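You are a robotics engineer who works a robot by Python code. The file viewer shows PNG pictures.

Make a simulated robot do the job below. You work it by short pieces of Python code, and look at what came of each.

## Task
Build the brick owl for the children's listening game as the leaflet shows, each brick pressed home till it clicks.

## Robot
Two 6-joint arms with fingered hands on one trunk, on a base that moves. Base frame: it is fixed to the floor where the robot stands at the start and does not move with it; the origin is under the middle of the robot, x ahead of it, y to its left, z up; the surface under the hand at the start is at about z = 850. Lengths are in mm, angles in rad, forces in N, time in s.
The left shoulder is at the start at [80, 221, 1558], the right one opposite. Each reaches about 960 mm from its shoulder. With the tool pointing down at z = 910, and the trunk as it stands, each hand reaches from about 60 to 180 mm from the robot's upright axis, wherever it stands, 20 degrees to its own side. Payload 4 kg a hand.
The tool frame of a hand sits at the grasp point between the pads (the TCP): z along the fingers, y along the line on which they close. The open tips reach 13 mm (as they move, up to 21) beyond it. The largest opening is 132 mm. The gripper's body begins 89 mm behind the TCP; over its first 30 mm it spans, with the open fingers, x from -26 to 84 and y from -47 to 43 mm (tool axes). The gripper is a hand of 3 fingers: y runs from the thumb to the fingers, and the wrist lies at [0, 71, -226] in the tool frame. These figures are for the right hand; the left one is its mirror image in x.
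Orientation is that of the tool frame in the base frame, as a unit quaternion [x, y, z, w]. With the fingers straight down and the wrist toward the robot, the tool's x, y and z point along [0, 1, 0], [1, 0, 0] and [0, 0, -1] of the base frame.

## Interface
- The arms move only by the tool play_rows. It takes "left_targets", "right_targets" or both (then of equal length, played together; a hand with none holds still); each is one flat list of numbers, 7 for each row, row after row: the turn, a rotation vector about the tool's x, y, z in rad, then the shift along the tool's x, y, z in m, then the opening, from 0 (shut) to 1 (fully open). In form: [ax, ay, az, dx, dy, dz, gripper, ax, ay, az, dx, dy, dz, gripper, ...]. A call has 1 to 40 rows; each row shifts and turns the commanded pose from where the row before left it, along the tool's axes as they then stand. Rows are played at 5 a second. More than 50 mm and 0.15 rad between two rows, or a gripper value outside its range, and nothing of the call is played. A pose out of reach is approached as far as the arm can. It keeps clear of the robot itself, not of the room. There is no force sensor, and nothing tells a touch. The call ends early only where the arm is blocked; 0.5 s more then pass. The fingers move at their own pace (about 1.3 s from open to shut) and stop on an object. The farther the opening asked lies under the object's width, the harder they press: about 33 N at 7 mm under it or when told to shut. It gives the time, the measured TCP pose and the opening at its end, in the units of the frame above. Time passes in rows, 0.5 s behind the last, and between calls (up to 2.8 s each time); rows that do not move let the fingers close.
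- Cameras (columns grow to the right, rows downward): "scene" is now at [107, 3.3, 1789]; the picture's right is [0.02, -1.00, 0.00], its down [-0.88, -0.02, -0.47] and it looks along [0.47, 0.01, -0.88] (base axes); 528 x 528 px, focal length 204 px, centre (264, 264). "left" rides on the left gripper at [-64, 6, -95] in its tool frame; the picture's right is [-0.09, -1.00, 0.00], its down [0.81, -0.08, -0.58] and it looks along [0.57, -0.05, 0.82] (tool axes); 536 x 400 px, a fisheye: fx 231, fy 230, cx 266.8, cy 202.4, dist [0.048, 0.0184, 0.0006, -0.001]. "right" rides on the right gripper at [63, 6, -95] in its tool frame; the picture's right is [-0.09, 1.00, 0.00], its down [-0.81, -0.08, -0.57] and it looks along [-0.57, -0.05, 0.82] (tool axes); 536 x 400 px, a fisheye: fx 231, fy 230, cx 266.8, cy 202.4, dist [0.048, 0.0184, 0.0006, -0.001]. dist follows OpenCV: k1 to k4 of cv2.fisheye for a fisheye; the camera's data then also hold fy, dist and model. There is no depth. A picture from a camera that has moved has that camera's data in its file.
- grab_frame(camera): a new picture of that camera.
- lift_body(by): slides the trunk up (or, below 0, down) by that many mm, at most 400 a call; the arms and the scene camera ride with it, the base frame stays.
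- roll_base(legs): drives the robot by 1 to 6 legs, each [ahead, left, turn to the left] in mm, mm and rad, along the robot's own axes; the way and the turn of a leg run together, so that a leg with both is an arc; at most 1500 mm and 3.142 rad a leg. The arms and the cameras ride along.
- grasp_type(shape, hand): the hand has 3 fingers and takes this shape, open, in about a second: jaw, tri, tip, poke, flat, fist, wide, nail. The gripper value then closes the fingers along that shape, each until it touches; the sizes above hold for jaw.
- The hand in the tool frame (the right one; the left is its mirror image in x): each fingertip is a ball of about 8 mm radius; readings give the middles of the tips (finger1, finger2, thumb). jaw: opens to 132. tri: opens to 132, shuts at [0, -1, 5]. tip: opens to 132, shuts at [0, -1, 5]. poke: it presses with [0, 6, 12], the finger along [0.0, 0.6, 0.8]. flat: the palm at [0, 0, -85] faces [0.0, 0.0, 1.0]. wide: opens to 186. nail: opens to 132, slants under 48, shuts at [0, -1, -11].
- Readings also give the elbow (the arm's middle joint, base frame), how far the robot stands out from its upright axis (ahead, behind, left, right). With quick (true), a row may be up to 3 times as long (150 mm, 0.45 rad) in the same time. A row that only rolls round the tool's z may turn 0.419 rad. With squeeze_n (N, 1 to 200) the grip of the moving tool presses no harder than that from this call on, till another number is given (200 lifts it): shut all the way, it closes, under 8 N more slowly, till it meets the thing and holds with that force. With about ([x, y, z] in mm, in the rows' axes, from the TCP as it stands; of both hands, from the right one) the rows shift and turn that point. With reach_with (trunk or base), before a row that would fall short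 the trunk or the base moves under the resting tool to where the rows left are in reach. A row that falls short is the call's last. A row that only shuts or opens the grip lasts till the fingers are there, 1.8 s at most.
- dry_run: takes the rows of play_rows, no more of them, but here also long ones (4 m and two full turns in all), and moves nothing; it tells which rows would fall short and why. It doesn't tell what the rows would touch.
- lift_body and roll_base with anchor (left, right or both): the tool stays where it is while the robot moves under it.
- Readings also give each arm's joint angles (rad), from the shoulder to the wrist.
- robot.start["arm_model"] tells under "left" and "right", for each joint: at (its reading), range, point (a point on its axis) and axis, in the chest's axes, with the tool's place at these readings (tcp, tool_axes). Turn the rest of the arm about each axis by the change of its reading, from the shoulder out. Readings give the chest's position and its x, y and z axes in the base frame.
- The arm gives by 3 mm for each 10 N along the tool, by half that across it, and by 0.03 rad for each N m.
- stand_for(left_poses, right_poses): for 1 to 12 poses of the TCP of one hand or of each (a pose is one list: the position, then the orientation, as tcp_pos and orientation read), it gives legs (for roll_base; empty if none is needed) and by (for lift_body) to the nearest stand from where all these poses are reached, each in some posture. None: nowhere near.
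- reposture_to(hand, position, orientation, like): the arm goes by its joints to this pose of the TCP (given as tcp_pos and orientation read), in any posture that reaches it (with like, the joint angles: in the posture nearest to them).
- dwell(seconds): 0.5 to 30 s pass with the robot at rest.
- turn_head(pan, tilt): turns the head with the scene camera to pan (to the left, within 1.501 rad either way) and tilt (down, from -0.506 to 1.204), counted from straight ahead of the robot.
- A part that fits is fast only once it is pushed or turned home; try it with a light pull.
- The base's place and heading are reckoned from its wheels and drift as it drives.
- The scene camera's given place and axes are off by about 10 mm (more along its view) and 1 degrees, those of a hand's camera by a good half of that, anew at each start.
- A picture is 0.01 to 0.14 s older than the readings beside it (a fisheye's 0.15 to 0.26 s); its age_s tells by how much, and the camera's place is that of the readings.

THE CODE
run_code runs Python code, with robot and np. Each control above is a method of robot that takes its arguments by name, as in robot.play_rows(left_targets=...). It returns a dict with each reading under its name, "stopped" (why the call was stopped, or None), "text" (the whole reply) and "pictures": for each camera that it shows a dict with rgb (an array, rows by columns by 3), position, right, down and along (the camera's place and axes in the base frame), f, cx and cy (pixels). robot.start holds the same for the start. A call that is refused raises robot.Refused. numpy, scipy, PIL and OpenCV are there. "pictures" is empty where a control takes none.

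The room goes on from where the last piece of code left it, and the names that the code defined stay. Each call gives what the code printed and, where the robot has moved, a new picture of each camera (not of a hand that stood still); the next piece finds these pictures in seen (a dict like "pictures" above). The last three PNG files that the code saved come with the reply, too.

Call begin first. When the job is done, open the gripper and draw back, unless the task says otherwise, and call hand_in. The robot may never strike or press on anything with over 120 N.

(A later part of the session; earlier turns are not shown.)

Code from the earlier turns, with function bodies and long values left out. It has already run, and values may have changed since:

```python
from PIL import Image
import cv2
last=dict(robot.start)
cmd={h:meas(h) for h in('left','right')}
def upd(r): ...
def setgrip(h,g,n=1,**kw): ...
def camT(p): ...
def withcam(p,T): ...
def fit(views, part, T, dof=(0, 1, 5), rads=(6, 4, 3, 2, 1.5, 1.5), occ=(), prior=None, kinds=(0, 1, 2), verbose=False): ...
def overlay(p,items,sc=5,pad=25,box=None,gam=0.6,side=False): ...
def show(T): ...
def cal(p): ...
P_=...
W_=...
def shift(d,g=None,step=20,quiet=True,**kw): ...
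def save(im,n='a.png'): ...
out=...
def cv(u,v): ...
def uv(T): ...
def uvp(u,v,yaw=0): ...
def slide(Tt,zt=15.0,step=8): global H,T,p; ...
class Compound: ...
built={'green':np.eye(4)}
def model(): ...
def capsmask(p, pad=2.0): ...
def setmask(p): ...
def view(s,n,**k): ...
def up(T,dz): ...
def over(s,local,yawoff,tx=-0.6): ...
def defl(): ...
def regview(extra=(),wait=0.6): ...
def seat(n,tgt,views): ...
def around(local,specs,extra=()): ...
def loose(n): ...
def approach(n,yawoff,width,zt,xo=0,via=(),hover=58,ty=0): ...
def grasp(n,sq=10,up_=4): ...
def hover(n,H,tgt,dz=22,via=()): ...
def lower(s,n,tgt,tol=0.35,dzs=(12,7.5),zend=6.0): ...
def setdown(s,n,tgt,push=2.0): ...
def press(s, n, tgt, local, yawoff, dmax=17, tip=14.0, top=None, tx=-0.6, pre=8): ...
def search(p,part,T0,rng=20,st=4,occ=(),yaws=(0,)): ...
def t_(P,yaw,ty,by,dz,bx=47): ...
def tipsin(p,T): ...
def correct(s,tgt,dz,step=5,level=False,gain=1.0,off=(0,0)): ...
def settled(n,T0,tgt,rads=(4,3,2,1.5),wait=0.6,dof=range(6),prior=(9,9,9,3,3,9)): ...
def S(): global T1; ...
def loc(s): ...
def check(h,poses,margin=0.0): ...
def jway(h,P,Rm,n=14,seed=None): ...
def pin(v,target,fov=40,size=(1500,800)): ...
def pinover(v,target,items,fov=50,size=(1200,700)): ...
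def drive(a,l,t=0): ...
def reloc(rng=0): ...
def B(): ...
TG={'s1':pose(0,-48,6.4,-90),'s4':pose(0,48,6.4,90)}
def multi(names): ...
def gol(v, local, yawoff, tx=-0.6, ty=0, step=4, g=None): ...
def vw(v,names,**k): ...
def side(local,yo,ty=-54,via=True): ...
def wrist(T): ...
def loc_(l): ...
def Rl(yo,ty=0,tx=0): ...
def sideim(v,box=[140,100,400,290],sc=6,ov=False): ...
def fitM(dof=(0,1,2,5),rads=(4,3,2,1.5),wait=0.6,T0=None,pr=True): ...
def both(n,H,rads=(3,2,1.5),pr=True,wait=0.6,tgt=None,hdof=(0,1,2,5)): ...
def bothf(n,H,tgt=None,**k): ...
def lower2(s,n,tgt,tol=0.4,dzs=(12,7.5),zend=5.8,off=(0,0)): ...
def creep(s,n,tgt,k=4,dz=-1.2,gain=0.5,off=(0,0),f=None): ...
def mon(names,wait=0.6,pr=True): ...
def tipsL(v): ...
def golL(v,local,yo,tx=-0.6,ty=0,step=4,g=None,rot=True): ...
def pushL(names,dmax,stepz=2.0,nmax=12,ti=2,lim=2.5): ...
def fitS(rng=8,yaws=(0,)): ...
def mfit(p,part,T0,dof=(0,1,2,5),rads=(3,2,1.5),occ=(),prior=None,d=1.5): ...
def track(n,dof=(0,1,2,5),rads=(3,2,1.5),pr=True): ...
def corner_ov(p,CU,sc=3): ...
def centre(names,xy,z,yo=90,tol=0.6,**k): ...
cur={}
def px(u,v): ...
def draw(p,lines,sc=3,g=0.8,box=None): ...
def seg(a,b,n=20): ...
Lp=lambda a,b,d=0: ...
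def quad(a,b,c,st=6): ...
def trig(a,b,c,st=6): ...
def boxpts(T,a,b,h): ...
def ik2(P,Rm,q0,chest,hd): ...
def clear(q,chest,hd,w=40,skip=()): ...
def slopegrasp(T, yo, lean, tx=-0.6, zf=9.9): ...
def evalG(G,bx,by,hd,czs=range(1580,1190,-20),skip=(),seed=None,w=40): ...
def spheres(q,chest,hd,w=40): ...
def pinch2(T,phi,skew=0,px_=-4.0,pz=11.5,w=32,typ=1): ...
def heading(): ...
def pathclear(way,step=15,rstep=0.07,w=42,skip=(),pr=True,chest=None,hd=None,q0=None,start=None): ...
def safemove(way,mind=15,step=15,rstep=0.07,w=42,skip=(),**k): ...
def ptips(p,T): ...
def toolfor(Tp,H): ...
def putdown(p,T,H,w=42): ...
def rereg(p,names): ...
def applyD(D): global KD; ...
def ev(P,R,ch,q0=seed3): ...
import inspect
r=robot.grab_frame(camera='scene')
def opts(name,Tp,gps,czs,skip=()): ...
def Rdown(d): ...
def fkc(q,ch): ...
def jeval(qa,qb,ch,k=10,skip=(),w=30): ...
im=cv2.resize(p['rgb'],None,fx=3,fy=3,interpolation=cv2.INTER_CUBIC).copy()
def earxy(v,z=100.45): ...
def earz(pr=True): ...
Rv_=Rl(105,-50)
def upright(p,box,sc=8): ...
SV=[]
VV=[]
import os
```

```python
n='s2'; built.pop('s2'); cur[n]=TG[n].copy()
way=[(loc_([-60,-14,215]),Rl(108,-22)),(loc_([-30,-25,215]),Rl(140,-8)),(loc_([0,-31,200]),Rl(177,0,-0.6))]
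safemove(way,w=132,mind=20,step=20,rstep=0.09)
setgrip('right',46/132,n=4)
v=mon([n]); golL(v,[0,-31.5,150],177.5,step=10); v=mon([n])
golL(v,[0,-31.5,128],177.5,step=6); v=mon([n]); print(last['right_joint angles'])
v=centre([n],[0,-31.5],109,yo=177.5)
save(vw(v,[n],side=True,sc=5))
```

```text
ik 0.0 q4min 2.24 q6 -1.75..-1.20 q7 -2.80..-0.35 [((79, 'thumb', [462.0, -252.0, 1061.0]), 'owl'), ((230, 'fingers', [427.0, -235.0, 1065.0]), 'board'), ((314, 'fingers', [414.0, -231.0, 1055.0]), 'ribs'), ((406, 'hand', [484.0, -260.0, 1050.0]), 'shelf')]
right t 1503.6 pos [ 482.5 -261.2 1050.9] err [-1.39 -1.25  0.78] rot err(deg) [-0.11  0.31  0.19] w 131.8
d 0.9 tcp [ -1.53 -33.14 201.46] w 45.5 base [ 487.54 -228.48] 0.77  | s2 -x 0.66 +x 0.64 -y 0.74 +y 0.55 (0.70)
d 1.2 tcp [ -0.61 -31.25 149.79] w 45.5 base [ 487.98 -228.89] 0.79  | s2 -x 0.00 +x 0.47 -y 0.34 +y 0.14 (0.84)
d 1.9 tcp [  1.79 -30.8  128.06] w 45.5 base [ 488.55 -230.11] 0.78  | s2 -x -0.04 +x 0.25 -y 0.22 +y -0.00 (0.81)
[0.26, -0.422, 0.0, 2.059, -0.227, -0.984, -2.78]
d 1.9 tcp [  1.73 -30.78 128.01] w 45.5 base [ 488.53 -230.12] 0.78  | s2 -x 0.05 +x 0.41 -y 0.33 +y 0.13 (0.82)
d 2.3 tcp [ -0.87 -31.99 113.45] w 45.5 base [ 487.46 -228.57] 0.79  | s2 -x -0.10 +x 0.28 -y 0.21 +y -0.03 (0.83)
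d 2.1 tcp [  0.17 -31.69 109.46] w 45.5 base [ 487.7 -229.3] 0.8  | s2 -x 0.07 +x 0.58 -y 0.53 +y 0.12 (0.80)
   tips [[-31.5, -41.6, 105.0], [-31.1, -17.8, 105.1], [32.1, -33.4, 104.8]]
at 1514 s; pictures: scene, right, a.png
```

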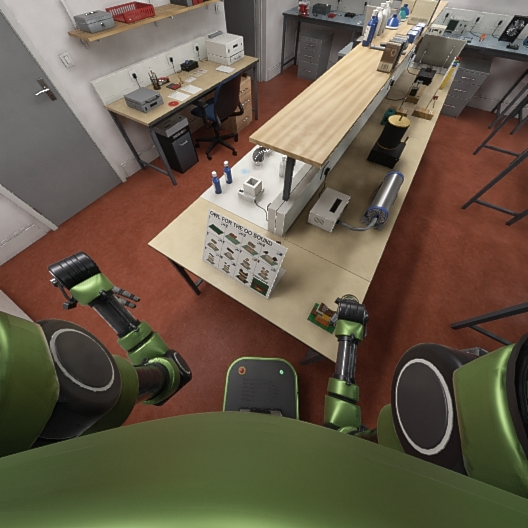

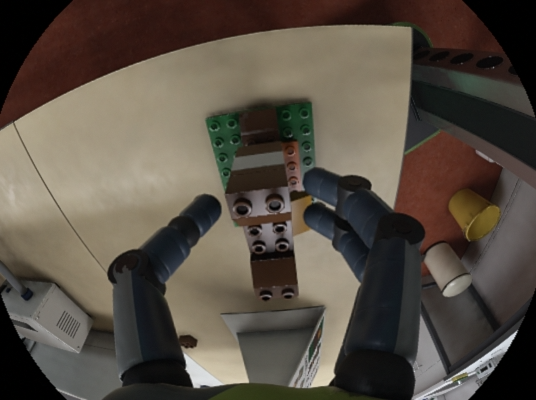

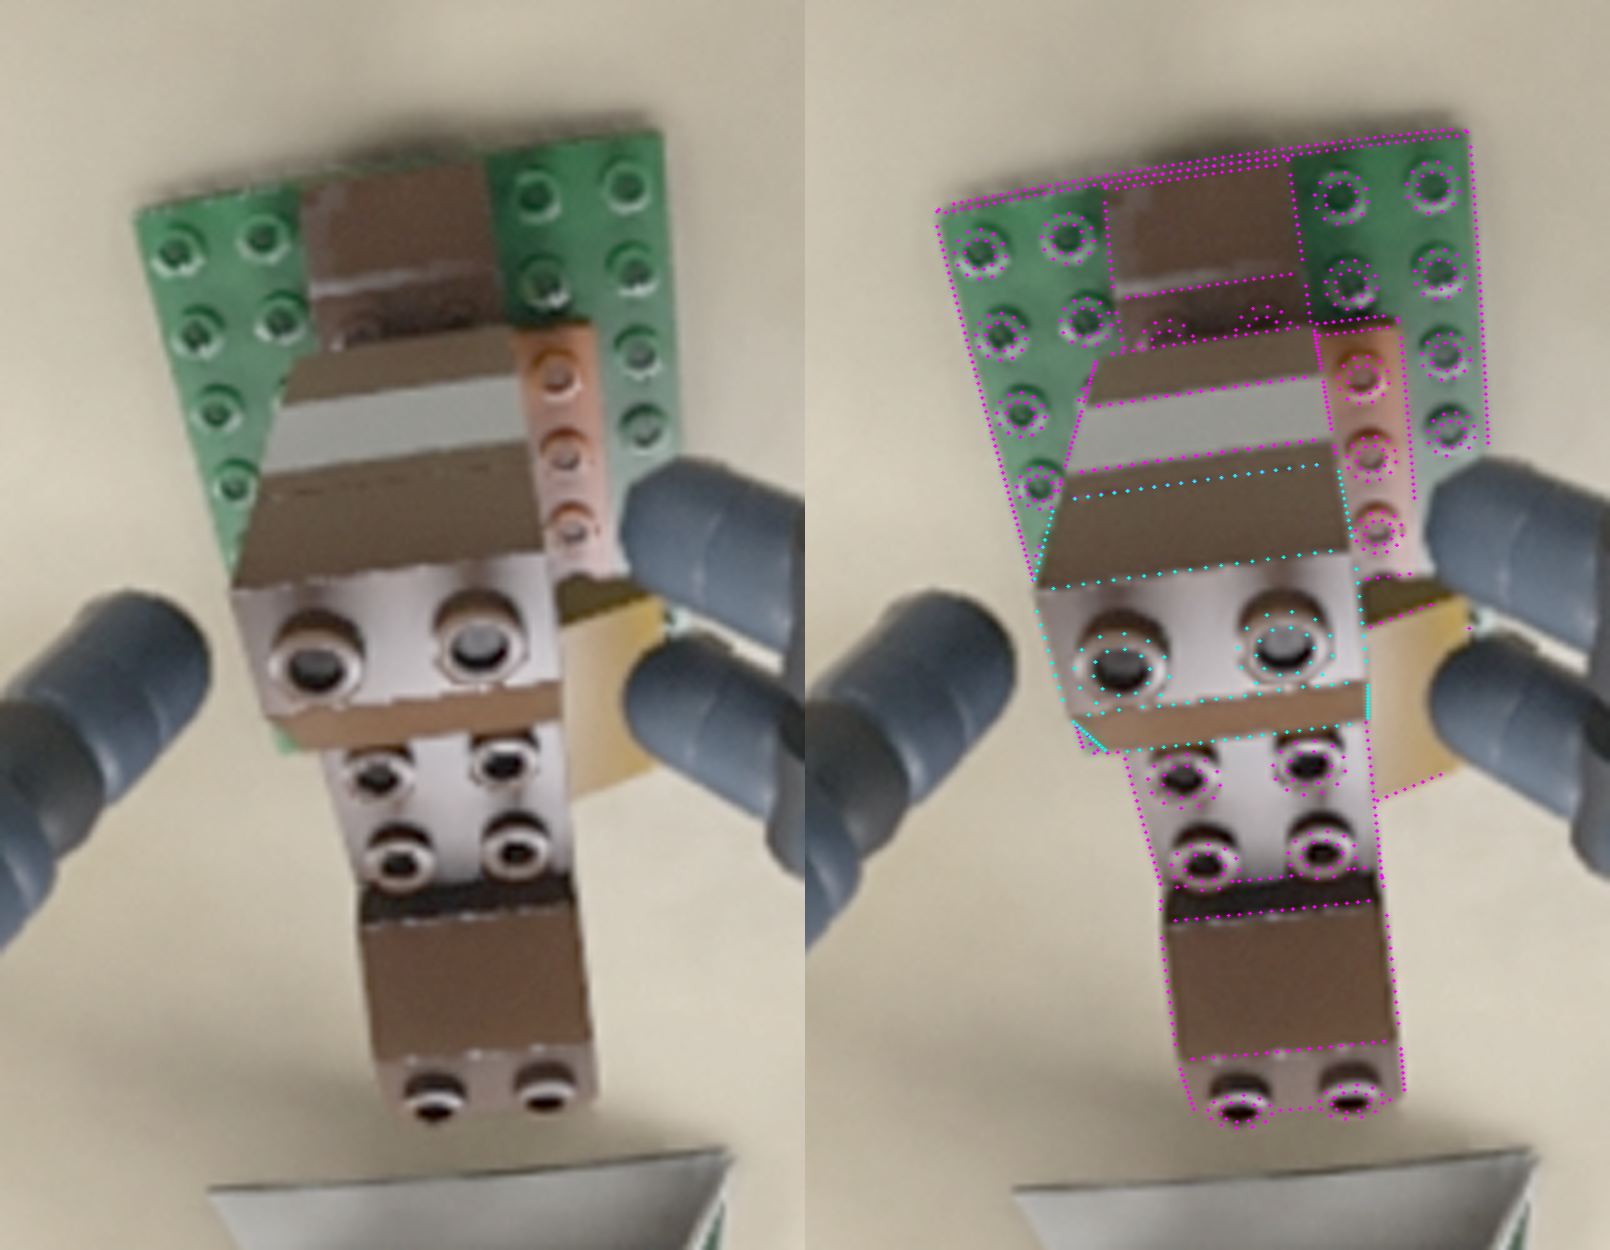

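```python
golL(v,[0,-32.6,108],179,step=2); v=mon([n]); print(tipsL(v).round(1).tolist())
t=tipsL(v)
if t[1,1]>-19.3: shift(W_['green'][:3,:3]@np.array([0,-19.9-t[1,1],0]),step=2); v=mon([n]); print(tipsL(v).round(1).tolist())
d0=defl(); setgrip('right',0.0,squeeze_n=12); v=mon([n]); setgrip('right',0.0,squeeze_n=35); v=mon([n]); print(tipsL(v).round(1).tolist())
z0=cmd['right'][0][2]
for k in range(8):
    shift([0,0,-1.5],step=1.5); v=mon([n])
    if tipsL(v)[:,2].min()<99.5: break
print(tipsL(v).round(1).tolist(),d0)
```

```text
d 1.2 tcp [  0.48 -33.07 107.37] w 45.5 base [ 488.97 -229.54] 0.82  | s2 -x 0.09 +x 0.53 -y 0.40 +y 0.21 (0.76)
[[-30.9, -43.9, 102.9], [-31.1, -20.1, 102.8], [32.4, -33.9, 102.9]]
d 1.0 tcp [  1.18 -33.05 106.83] w 28.4 base [ 488.58 -229.55] 0.8  | s2 -x 0.08 +x 0.52 -y 0.46 +y 0.14 (0.77)
d 1.0 tcp [  1.53 -33.04 106.24] w 28.7 base [ 488.47 -229.45] 0.74  | s2 -x -0.02 +x 0.39 -y 0.55 +y -0.18 (0.81)
[[-20.8, -44.8, 101.7], [-20.8, -20.7, 101.7], [21.9, -34.3, 103.0]]
d 1.7 tcp [  1.49 -33.03 106.09] w 28.7 base [ 487.09 -229.23] 0.79  | s2 -x 0.01 +x 0.39 -y 0.57 +y -0.17 (0.79)
d 3.1 tcp [  1.56 -33.07 106.03] w 28.7 base [ 488.54 -228.3 ] 0.81  | s2 -x 0.13 +x 0.58 -y 0.54 +y 0.17 (0.76)
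d 4.1 tcp [  1.17 -32.97 105.52] w 28.8 base [ 488.2  -228.59] 0.81  | s2 -x 0.08 +x 0.62 -y 0.58 +y 0.12 (0.73)
d 5.3 tcp [  1.29 -32.98 105.34] w 28.8 base [ 488.18 -228.57] 0.83  | s2 -x 0.12 +x 0.54 -y 0.59 +y 0.06 (0.79)
d 7.3 tcp [  1.35 -33.04 105.11] w 29.2 base [ 488.1  -229.17] 0.82  | s2 -x -0.05 +x 0.48 -y 0.37 +y 0.05 (0.79)
d 8.6 tcp [  1.47 -33.14 104.96] w 29.3 base [ 488.28 -229.06] 0.81  | s2 -x -0.13 +x 0.46 -y 0.20 +y 0.13 (0.82)
d 9.0 tcp [  1.7  -32.91 104.17] w 30.1 base [ 487.69 -228.1 ] 0.81  | s2 -x -0.04 +x 0.55 -y 0.36 +y 0.15 (0.75)
d 10.4 tcp [  1.75 -32.89 104.12] w 29.9 base [ 487.71 -228.12] 0.83  | s2 -x -0.04 +x 0.55 -y 0.35 +y 0.16 (0.79)
[[-20.5, -43.9, 100.1], [-20.5, -21.6, 99.8], [22.2, -34.0, 101.2]] 1.1501294982123227
at 1527 s; pictures: scene, right
```

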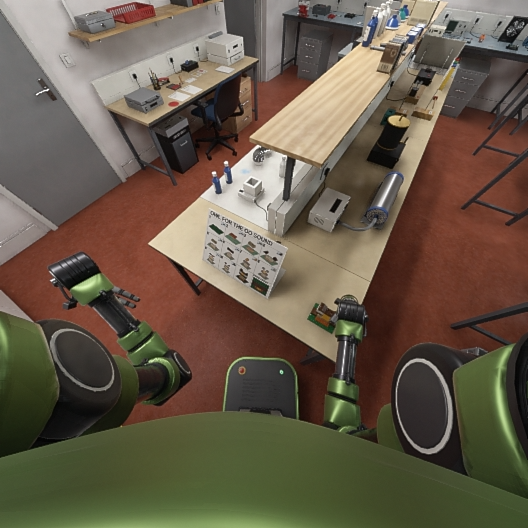

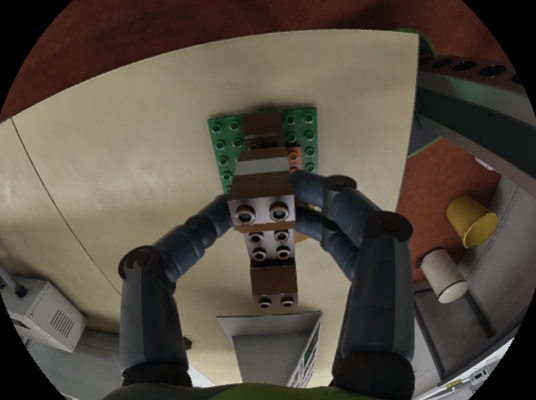

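```python
shift([0,0,defl()-2.5],step=0.8); v=mon([n])
setgrip('right',0.0,squeeze_n=8)
setgrip('right',46/132,n=4,squeeze_n=200); v=mon([n])
shift([0,0,12],step=2); v=mon([n])
shift([0,0,35],step=6)
built.pop('s3'); cur['s3']=TG['s3'].copy(); v=mon(['s2','s3'])
golL(v,[0,20,190],179,step=12); v=mon(['s2','s3'])
built['s2']=TG['s2']; built['s3']=TG['s3']; cur.clear()
print(show(W_['green']))
save(overlay(v,[(model(),np.eye(4))],sc=6,pad=15,side=True))
```

```text
d 4.5 tcp [  1.78 -32.92 105.  ] w 29.9 base [ 487.57 -228.17] 0.83  | s2 -x 0.02 +x 0.58 -y 0.35 +y 0.24 (0.78)
d 2.2 tcp [  1.16 -32.54 104.03] w 46.4 base [ 487.39 -229.  ] 0.82  | s2 -x -0.03 +x 0.51 -y 0.30 +y 0.18 (0.73)
d 1.5 tcp [  0.59 -33.8  115.65] w 46.4 base [ 488.11 -228.14] 0.81  | s2 -x -0.14 +x 0.23 -y 0.15 +y -0.06 (0.82)
d -0.2 tcp [  0.72 -32.78 149.83] w 46.2 base [ 488.39 -228.65] 0.77  | s2 -x 0.01 +x 0.45 -y 0.38 +y 0.08 (0.76) | s3 -x -0.49 +x 0.26 -y -0.15 +y -0.08 (0.91)
d 1.1 tcp [  0.18  19.73 191.28] w 46.2 base [ 488.35 -228.57] 0.79  | s2 -x 1.08 +x 1.44 -y 1.30 +y 1.22 (0.73) | s3 -x -1.41 +x 0.07 -y -0.48 +y -0.86 (0.86)
xyz [ 488.35 -228.57  848.74] yaw -7.80 pitch 0.00 roll 0.00
at 1540 s; pictures: scene, right, a.png
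```

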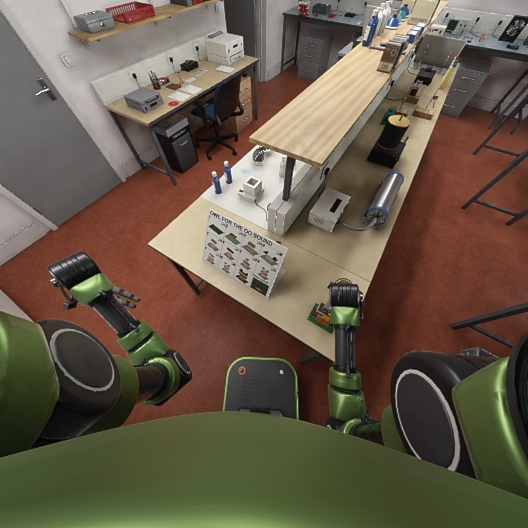

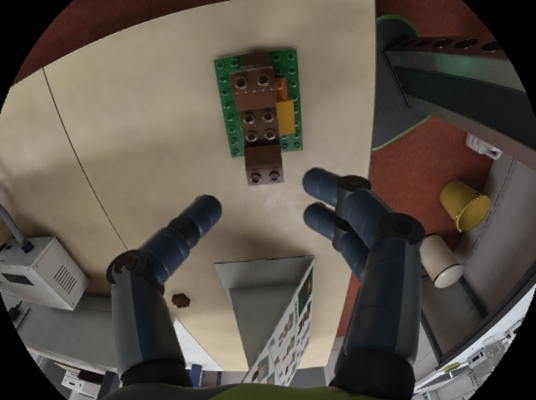

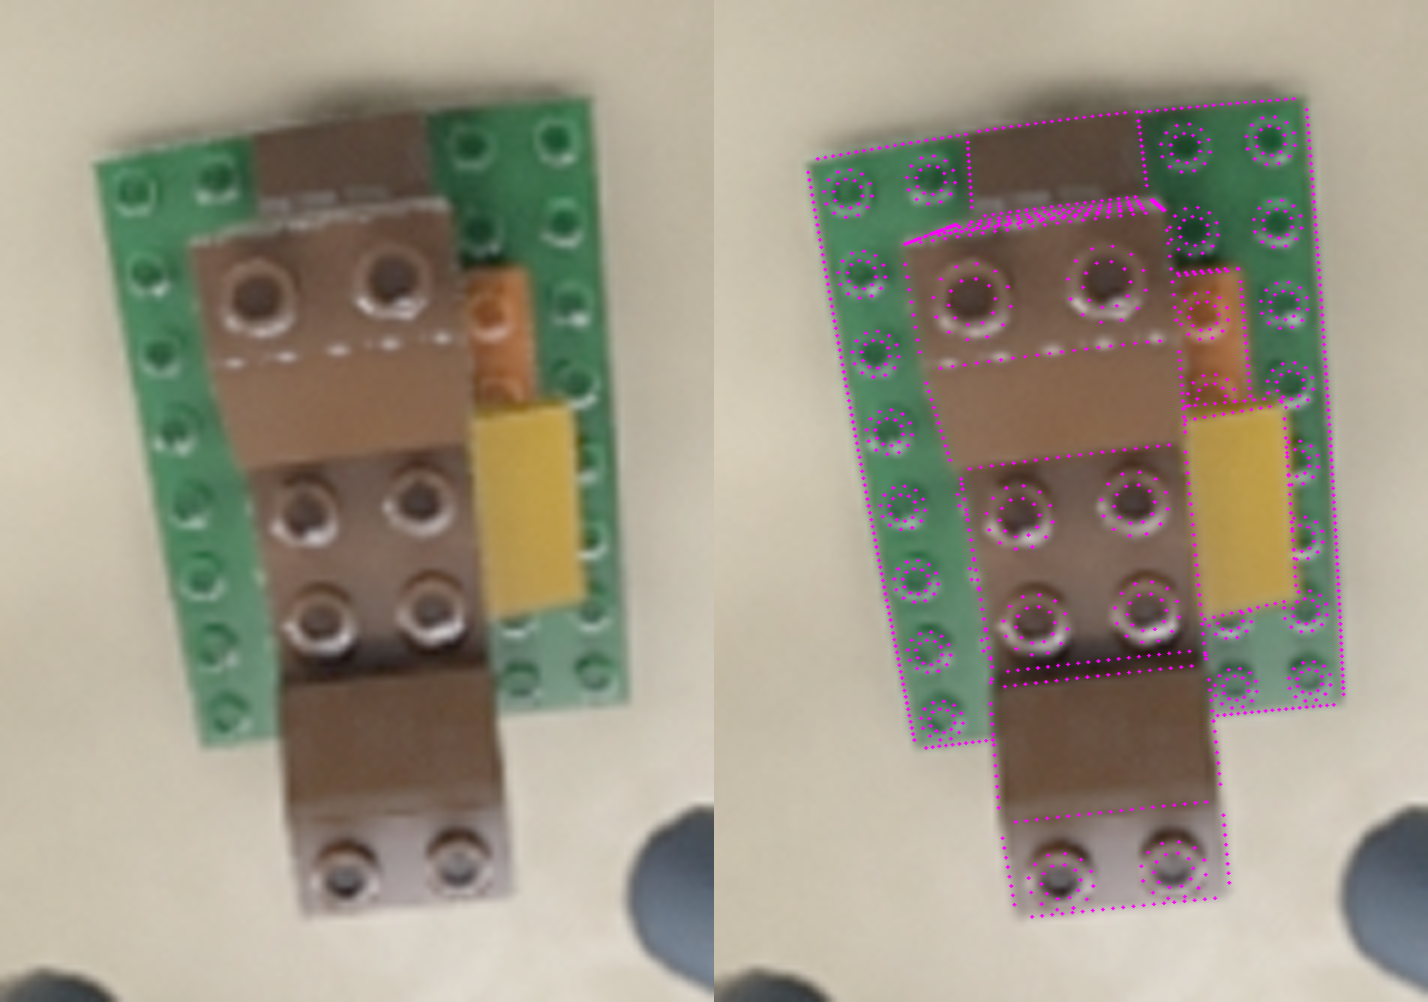

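```python
shift([0,0,22],step=12); setgrip('right',1.0,n=3)
way=[(loc_([-30,10,215]),Rl(140,-8)),(loc_([-60,-14,210]),Rl(108,-22)),(loc_([-62,-8,200]),Rv_),(loc_([-56,0,112]),Rv_)]
safemove(way,w=132,mind=18,step=18,rstep=0.09)
SV=[]; p,Tb=fitS(); SV.append((p,Tb))
safemove([(loc_([-54,0,75]),Rv_)],w=132,mind=15,step=8); p,Tb=fitS(); SV.append((p,Tb))
VV=[]
for p_,Tb in SV:
    Tb6,ib=fit([p_],model(),Tb,dof=range(6),rads=(2,1.5,1.5),prior=[9,9,9,2,2,9]); VV.append(withcam(p_,np.linalg.inv(Tb6)@camT(p_)))
out=[]
for k in built:
    Mo=Compound([(P_[j],built[j]) for j in built if j!=k])
    T_,i=fit(VV,P_[k],built[k],dof=(2,),rads=(2,1.5,1.5),occ=[(Mo,np.eye(4))]); out.append('%s %.2f'%(k,T_[2,3]-built[k][2,3]))
print(out)
save(upright(SV[1][0],[165,80,385,290],sc=7))
```

```text
ik 0.0 q4min 1.87 q6 -1.72..-1.31 q7 -2.55..-0.11 [((19, 'thumb', [433.0, -221.0, 961.0]), 'owl'), ((195, 'fingers', [433.0, -221.0, 961.0]), 'board'), ((284, 'fingers', [433.0, -221.0, 961.0]), 'ribs'), ((371, 'hand', [488.0, -208.0, 1061.0]), 'shelf')]
right t 1547.8 pos [ 430.9 -222.4  963. ] err [-1.97 -1.43  2.26] rot err(deg) [0.1  0.11 0.16] w 131.8
t 1548.4 green xyz [ 488.41 -227.66  850.84] yaw -7.93 pitch 0.00 roll 0.00 0.65
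ik 0.0 q4min 1.74 q6 -1.56..-1.51 q7 -0.11..-0.05 [((12, 'thumb', [434.0, -221.0, 940.0]), 'owl'), ((189, 'fingers', [435.0, -220.0, 926.0]), 'board'), ((280, 'fingers', [435.0, -220.0, 926.0]), 'ribs'), ((415, 'fingers', [435.0, -220.0, 926.0]), 'spare')]
Traceback (most recent call last):
  File "code244", line 5, in <module>
    safemove([(loc_([-54,0,75]),Rv_)],w=132,mind=15,step=8); p,Tb=fitS(); SV.append((p,Tb))
    ~~~~~~~~^^^^^^^^^^^^^^^^^^^^^^^^^^^^^^^^^^^^^^^^^^^^^^^
  File "code172", line 15, in safemove
    if c<mind or e>0.5: raise Fail('clearance/reach')
                        ^^^^^^^^^^^^^^^^^^^^^^^^^^^^^
Fail: clearance/reach
at 1548 s; pictures: scene, right
```

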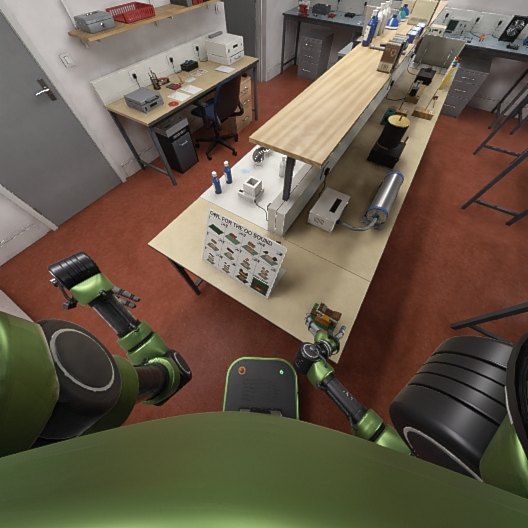

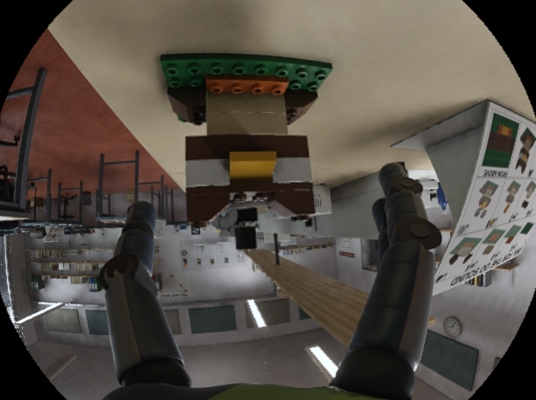

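```python
safemove([(loc_([-60,-10,105]),Rv_),(loc_([-57,-10,78]),Rv_)],w=132,mind=18,step=8); p,Tb=fitS(); SV.append((p,Tb))
VV=[]
for p_,Tb in SV:
    Tb6,ib=fit([p_],model(),Tb,dof=range(6),rads=(2,1.5,1.5),prior=[9,9,9,2,2,9]); VV.append(withcam(p_,np.linalg.inv(Tb6)@camT(p_)))
out=[]
for k in built:
    Mo=Compound([(P_[j],built[j]) for j in built if j!=k])
    T_,i=fit(VV,P_[k],built[k],dof=(2,),rads=(2,1.5,1.5),occ=[(Mo,np.eye(4))]); out.append('%s %.2f'%(k,T_[2,3]-built[k][2,3]))
print(out)
save(upright(SV[1][0],[165,80,385,290],sc=7))
```

```text
ik 0.0 q4min 1.76 q6 -1.56..-1.50 q7 -0.11..-0.05 [((22, 'thumb', [430.0, -225.0, 958.0]), 'owl'), ((199, 'fingers', [430.0, -225.0, 958.0]), 'board'), ((289, 'fingers', [430.0, -225.0, 958.0]), 'ribs'), ((424, 'fingers', [431.0, -230.0, 929.0]), 'spare')]
right t 1550.2 pos [ 430.2 -231.1  930.4] err [-0.37 -1.4   1.56] rot err(deg) [0.1  0.11 0.16] w 131.8
t 1550.8 green xyz [ 487.62 -228.44  850.36] yaw -7.91 pitch 0.00 roll 0.00 0.59
['green -0.11', 'orange -0.17', 'tanA -0.44', 's1 -0.01', 's4 0.13', 'tanB 0.52', 'bar 0.25', 'beak 0.32', 'w1 0.70', 'w2 0.14', 'bplate 0.90', 's2 -0.16', 's3 -0.13']
at 1551 s; pictures: scene, right, a.png
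```

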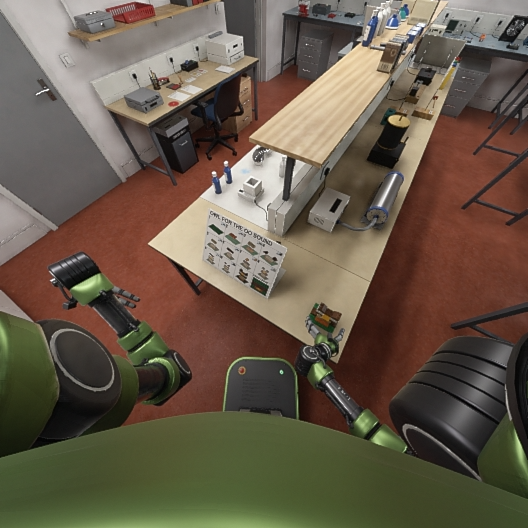

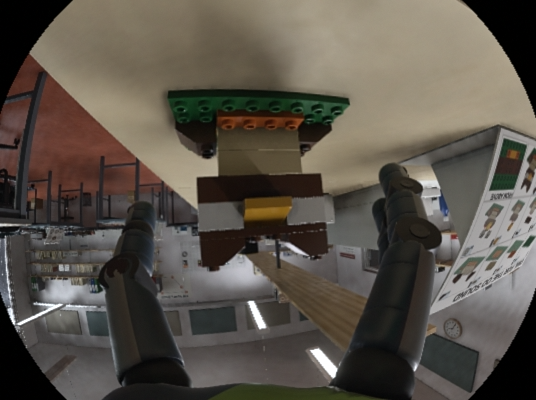

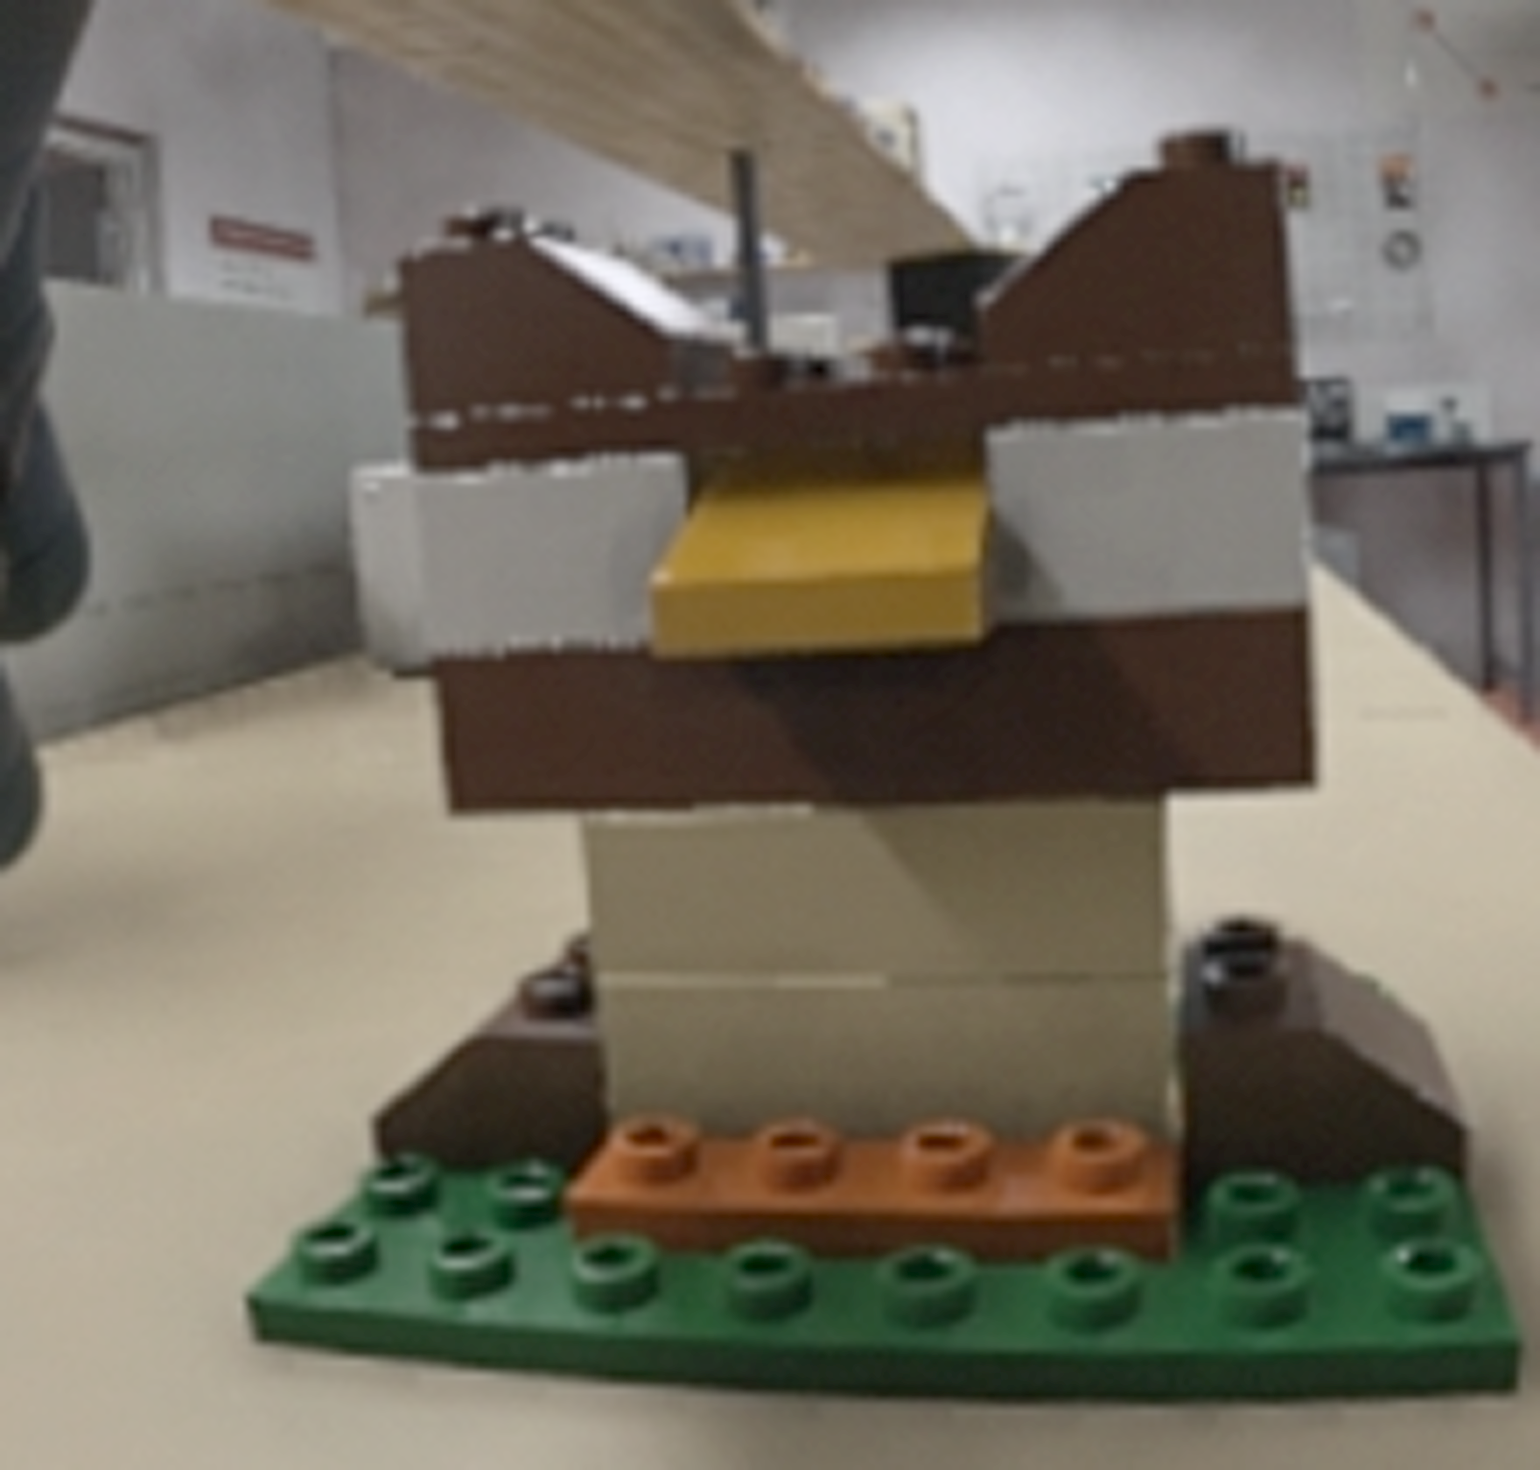

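```python
way=[(loc_([-85,-12,100]),Rv_),(loc_([-90,-30,210]),Rl(112,-45)),(loc_([-110,-110,260]),Rl(125,-35))]
safemove(way,w=132,mind=18,step=15,rstep=0.08)
upd(robot.dwell(seconds=2))
print(clear(np.array(last['right_joint angles']),np.array(last['chest position'],float),heading(),132)[:3], last['left_tcp_pos'], last['right_gripper_width'], last['left_gripper_width'])
r=robot.grab_frame(camera='scene'); im=r['pictures']['scene']['rgb']; save(cv2.resize(im[170:390,170:410],None,fx=5,fy=5,interpolation=cv2.INTER_CUBIC),'a.png')
```

```text
ik 0.7 q4min 1.79 q6 -1.71..-0.54 q7 -3.00..0.04 [((25, 'thumb', [421.0, -229.0, 936.0]), 'owl'), ((203, 'fingers', [421.0, -229.0, 936.0]), 'board'), ((293, 'fingers', [421.0, -229.0, 936.0]), 'ribs'), ((432, 'fingers', [421.0, -229.0, 936.0]), 'spare')]
Traceback (most recent call last):
  File "code246", line 2, in <module>
    safemove(way,w=132,mind=18,step=15,rstep=0.08)
    ~~~~~~~~^^^^^^^^^^^^^^^^^^^^^^^^^^^^^^^^^^^^^^
  File "code172", line 15, in safemove
    if c<mind or e>0.5: raise Fail('clearance/reach')
                        ^^^^^^^^^^^^^^^^^^^^^^^^^^^^^
Fail: clearance/reach
at 1551 s; pictures: none, as the robot has not moved
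```

```python
way=[(loc_([-78,-12,95]),Rv_),(loc_([-80,-12,200]),Rv_),(loc_([-70,-20,225]),Rl(108,-25)),(loc_([-50,-60,290]),Rl(135,-15))]
safemove(way,w=132,mind=18,step=15,rstep=0.08)
upd(robot.dwell(seconds=2))
print(clear(np.array(last['right_joint angles']),np.array(last['chest position'],float),heading(),132)[:3], last['left_tcp_pos'], last['right_gripper_width'], last['left_gripper_width'])
r=robot.grab_frame(camera='scene'); im=r['pictures']['scene']['rgb']; save(cv2.resize(im[170:390,170:410],None,fx=5,fy=5,interpolation=cv2.INTER_CUBIC),'a.png')
```

```text
ik 11.3 q4min 1.79 q6 -1.82..-1.47 q7 -2.06..0.01 [((25, 'thumb', [420.0, -229.0, 937.0]), 'owl'), ((204, 'fingers', [420.0, -229.0, 937.0]), 'board'), ((294, 'fingers', [420.0, -229.0, 937.0]), 'ribs'), ((433, 'fingers', [420.0, -229.0, 937.0]), 'spare')]
Traceback (most recent call last):
  File "code247", line 2, in <module>
    safemove(way,w=132,mind=18,step=15,rstep=0.08)
    ~~~~~~~~^^^^^^^^^^^^^^^^^^^^^^^^^^^^^^^^^^^^^^
  File "code172", line 15, in safemove
    if c<mind or e>0.5: raise Fail('clearance/reach')
                        ^^^^^^^^^^^^^^^^^^^^^^^^^^^^^
Fail: clearance/reach
at 1551 s; pictures: none, as the robot has not moved
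```

```python
base=[(loc_([-78,-12,95]),Rv_),(loc_([-80,-12,200]),Rv_)]
for end in [(loc_([-40,-30,300]),Rl(105,-45)),(loc_([-20,-30,290]),Rl(110,-40)),(loc_([-40,-20,260]),Rl(108,-35)),(loc_([-60,-14,215]),Rl(108,-22))]:
    c,e=pathclear(base+[end],15,0.08,132)
    if c>=18 and e<0.5: break
safemove(base+[end],w=132,mind=18,step=15,rstep=0.08)
upd(robot.dwell(seconds=2))
print(clear(np.array(last['right_joint angles']),np.array(last['chest position'],float),heading(),132)[:3], last['left_tcp_pos'], last['right_gripper_width'], last['left_gripper_width'])
r=robot.grab_frame(camera='scene'); im=r['pictures']['scene']['rgb']; save(cv2.resize(im[170:390,170:410],None,fx=5,fy=5,interpolation=cv2.INTER_CUBIC),'a.png')
```

```text
ik 0.0 q4min 1.79 q6 -1.82..-1.58 q7 -0.79..0.01 [((25, 'thumb', [420.0, -229.0, 937.0]), 'owl'), ((204, 'fingers', [420.0, -229.0, 937.0]), 'board'), ((294, 'fingers', [420.0, -229.0, 937.0]), 'ribs'), ((433, 'fingers', [420.0, -229.0, 937.0]), 'spare')]
ik 0.0 q4min 1.79 q6 -1.82..-1.58 q7 -0.79..0.01 [((25, 'thumb', [420.0, -229.0, 937.0]), 'owl'), ((204, 'fingers', [420.0, -229.0, 937.0]), 'board'), ((294, 'fingers', [420.0, -229.0, 937.0]), 'ribs'), ((433, 'fingers', [420.0, -229.0, 937.0]), 'spare')]
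right t 1554.9 pos [ 442.6 -252.3 1151.8] err [-2.05 -0.45  0.96] rot err(deg) [-0.18  0.08  0.55] w 131.8
[(166, 'owl', 'fingers'), (261, 'board', 'fingers'), (342, 'ribs', 'fingers')] [150.9, 504.6, 1154.0] 131.8 183.8
at 1557 s; pictures: scene, right, a.png
```

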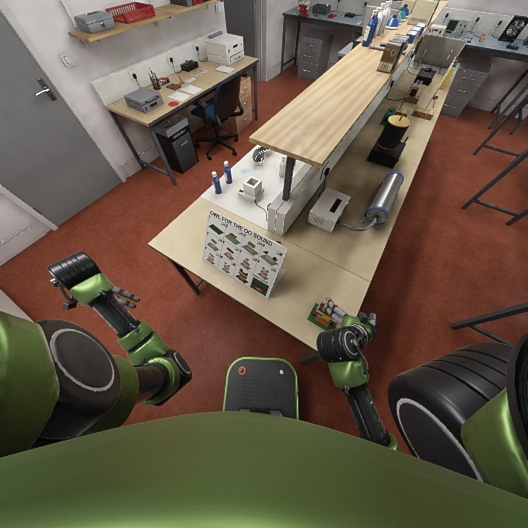

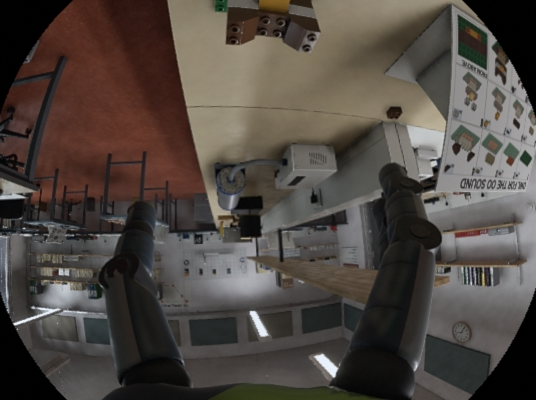

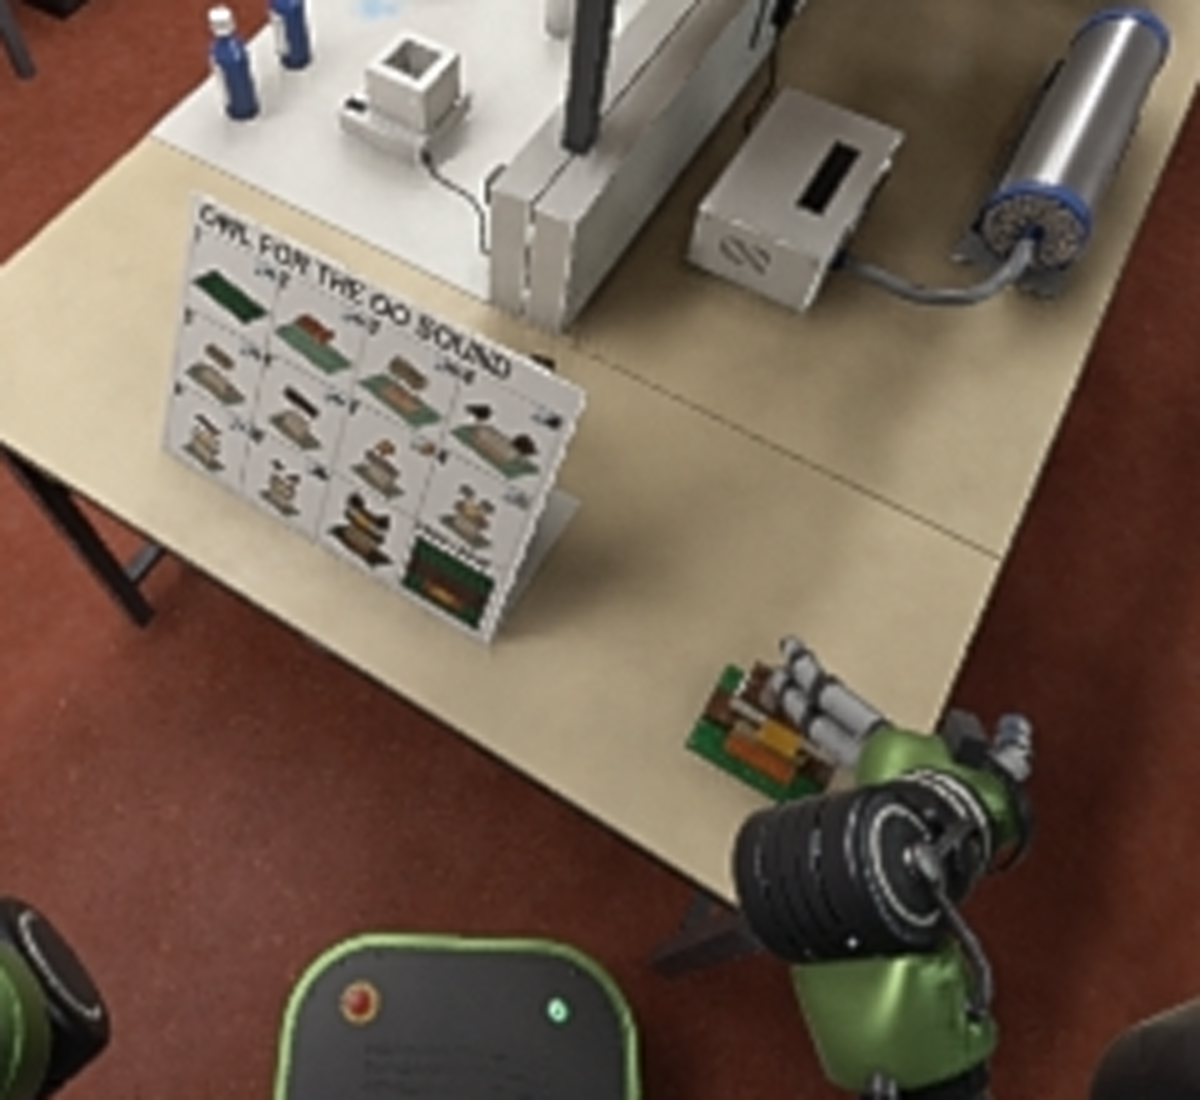

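Request:
hand_in()

```text
Handed in.
```

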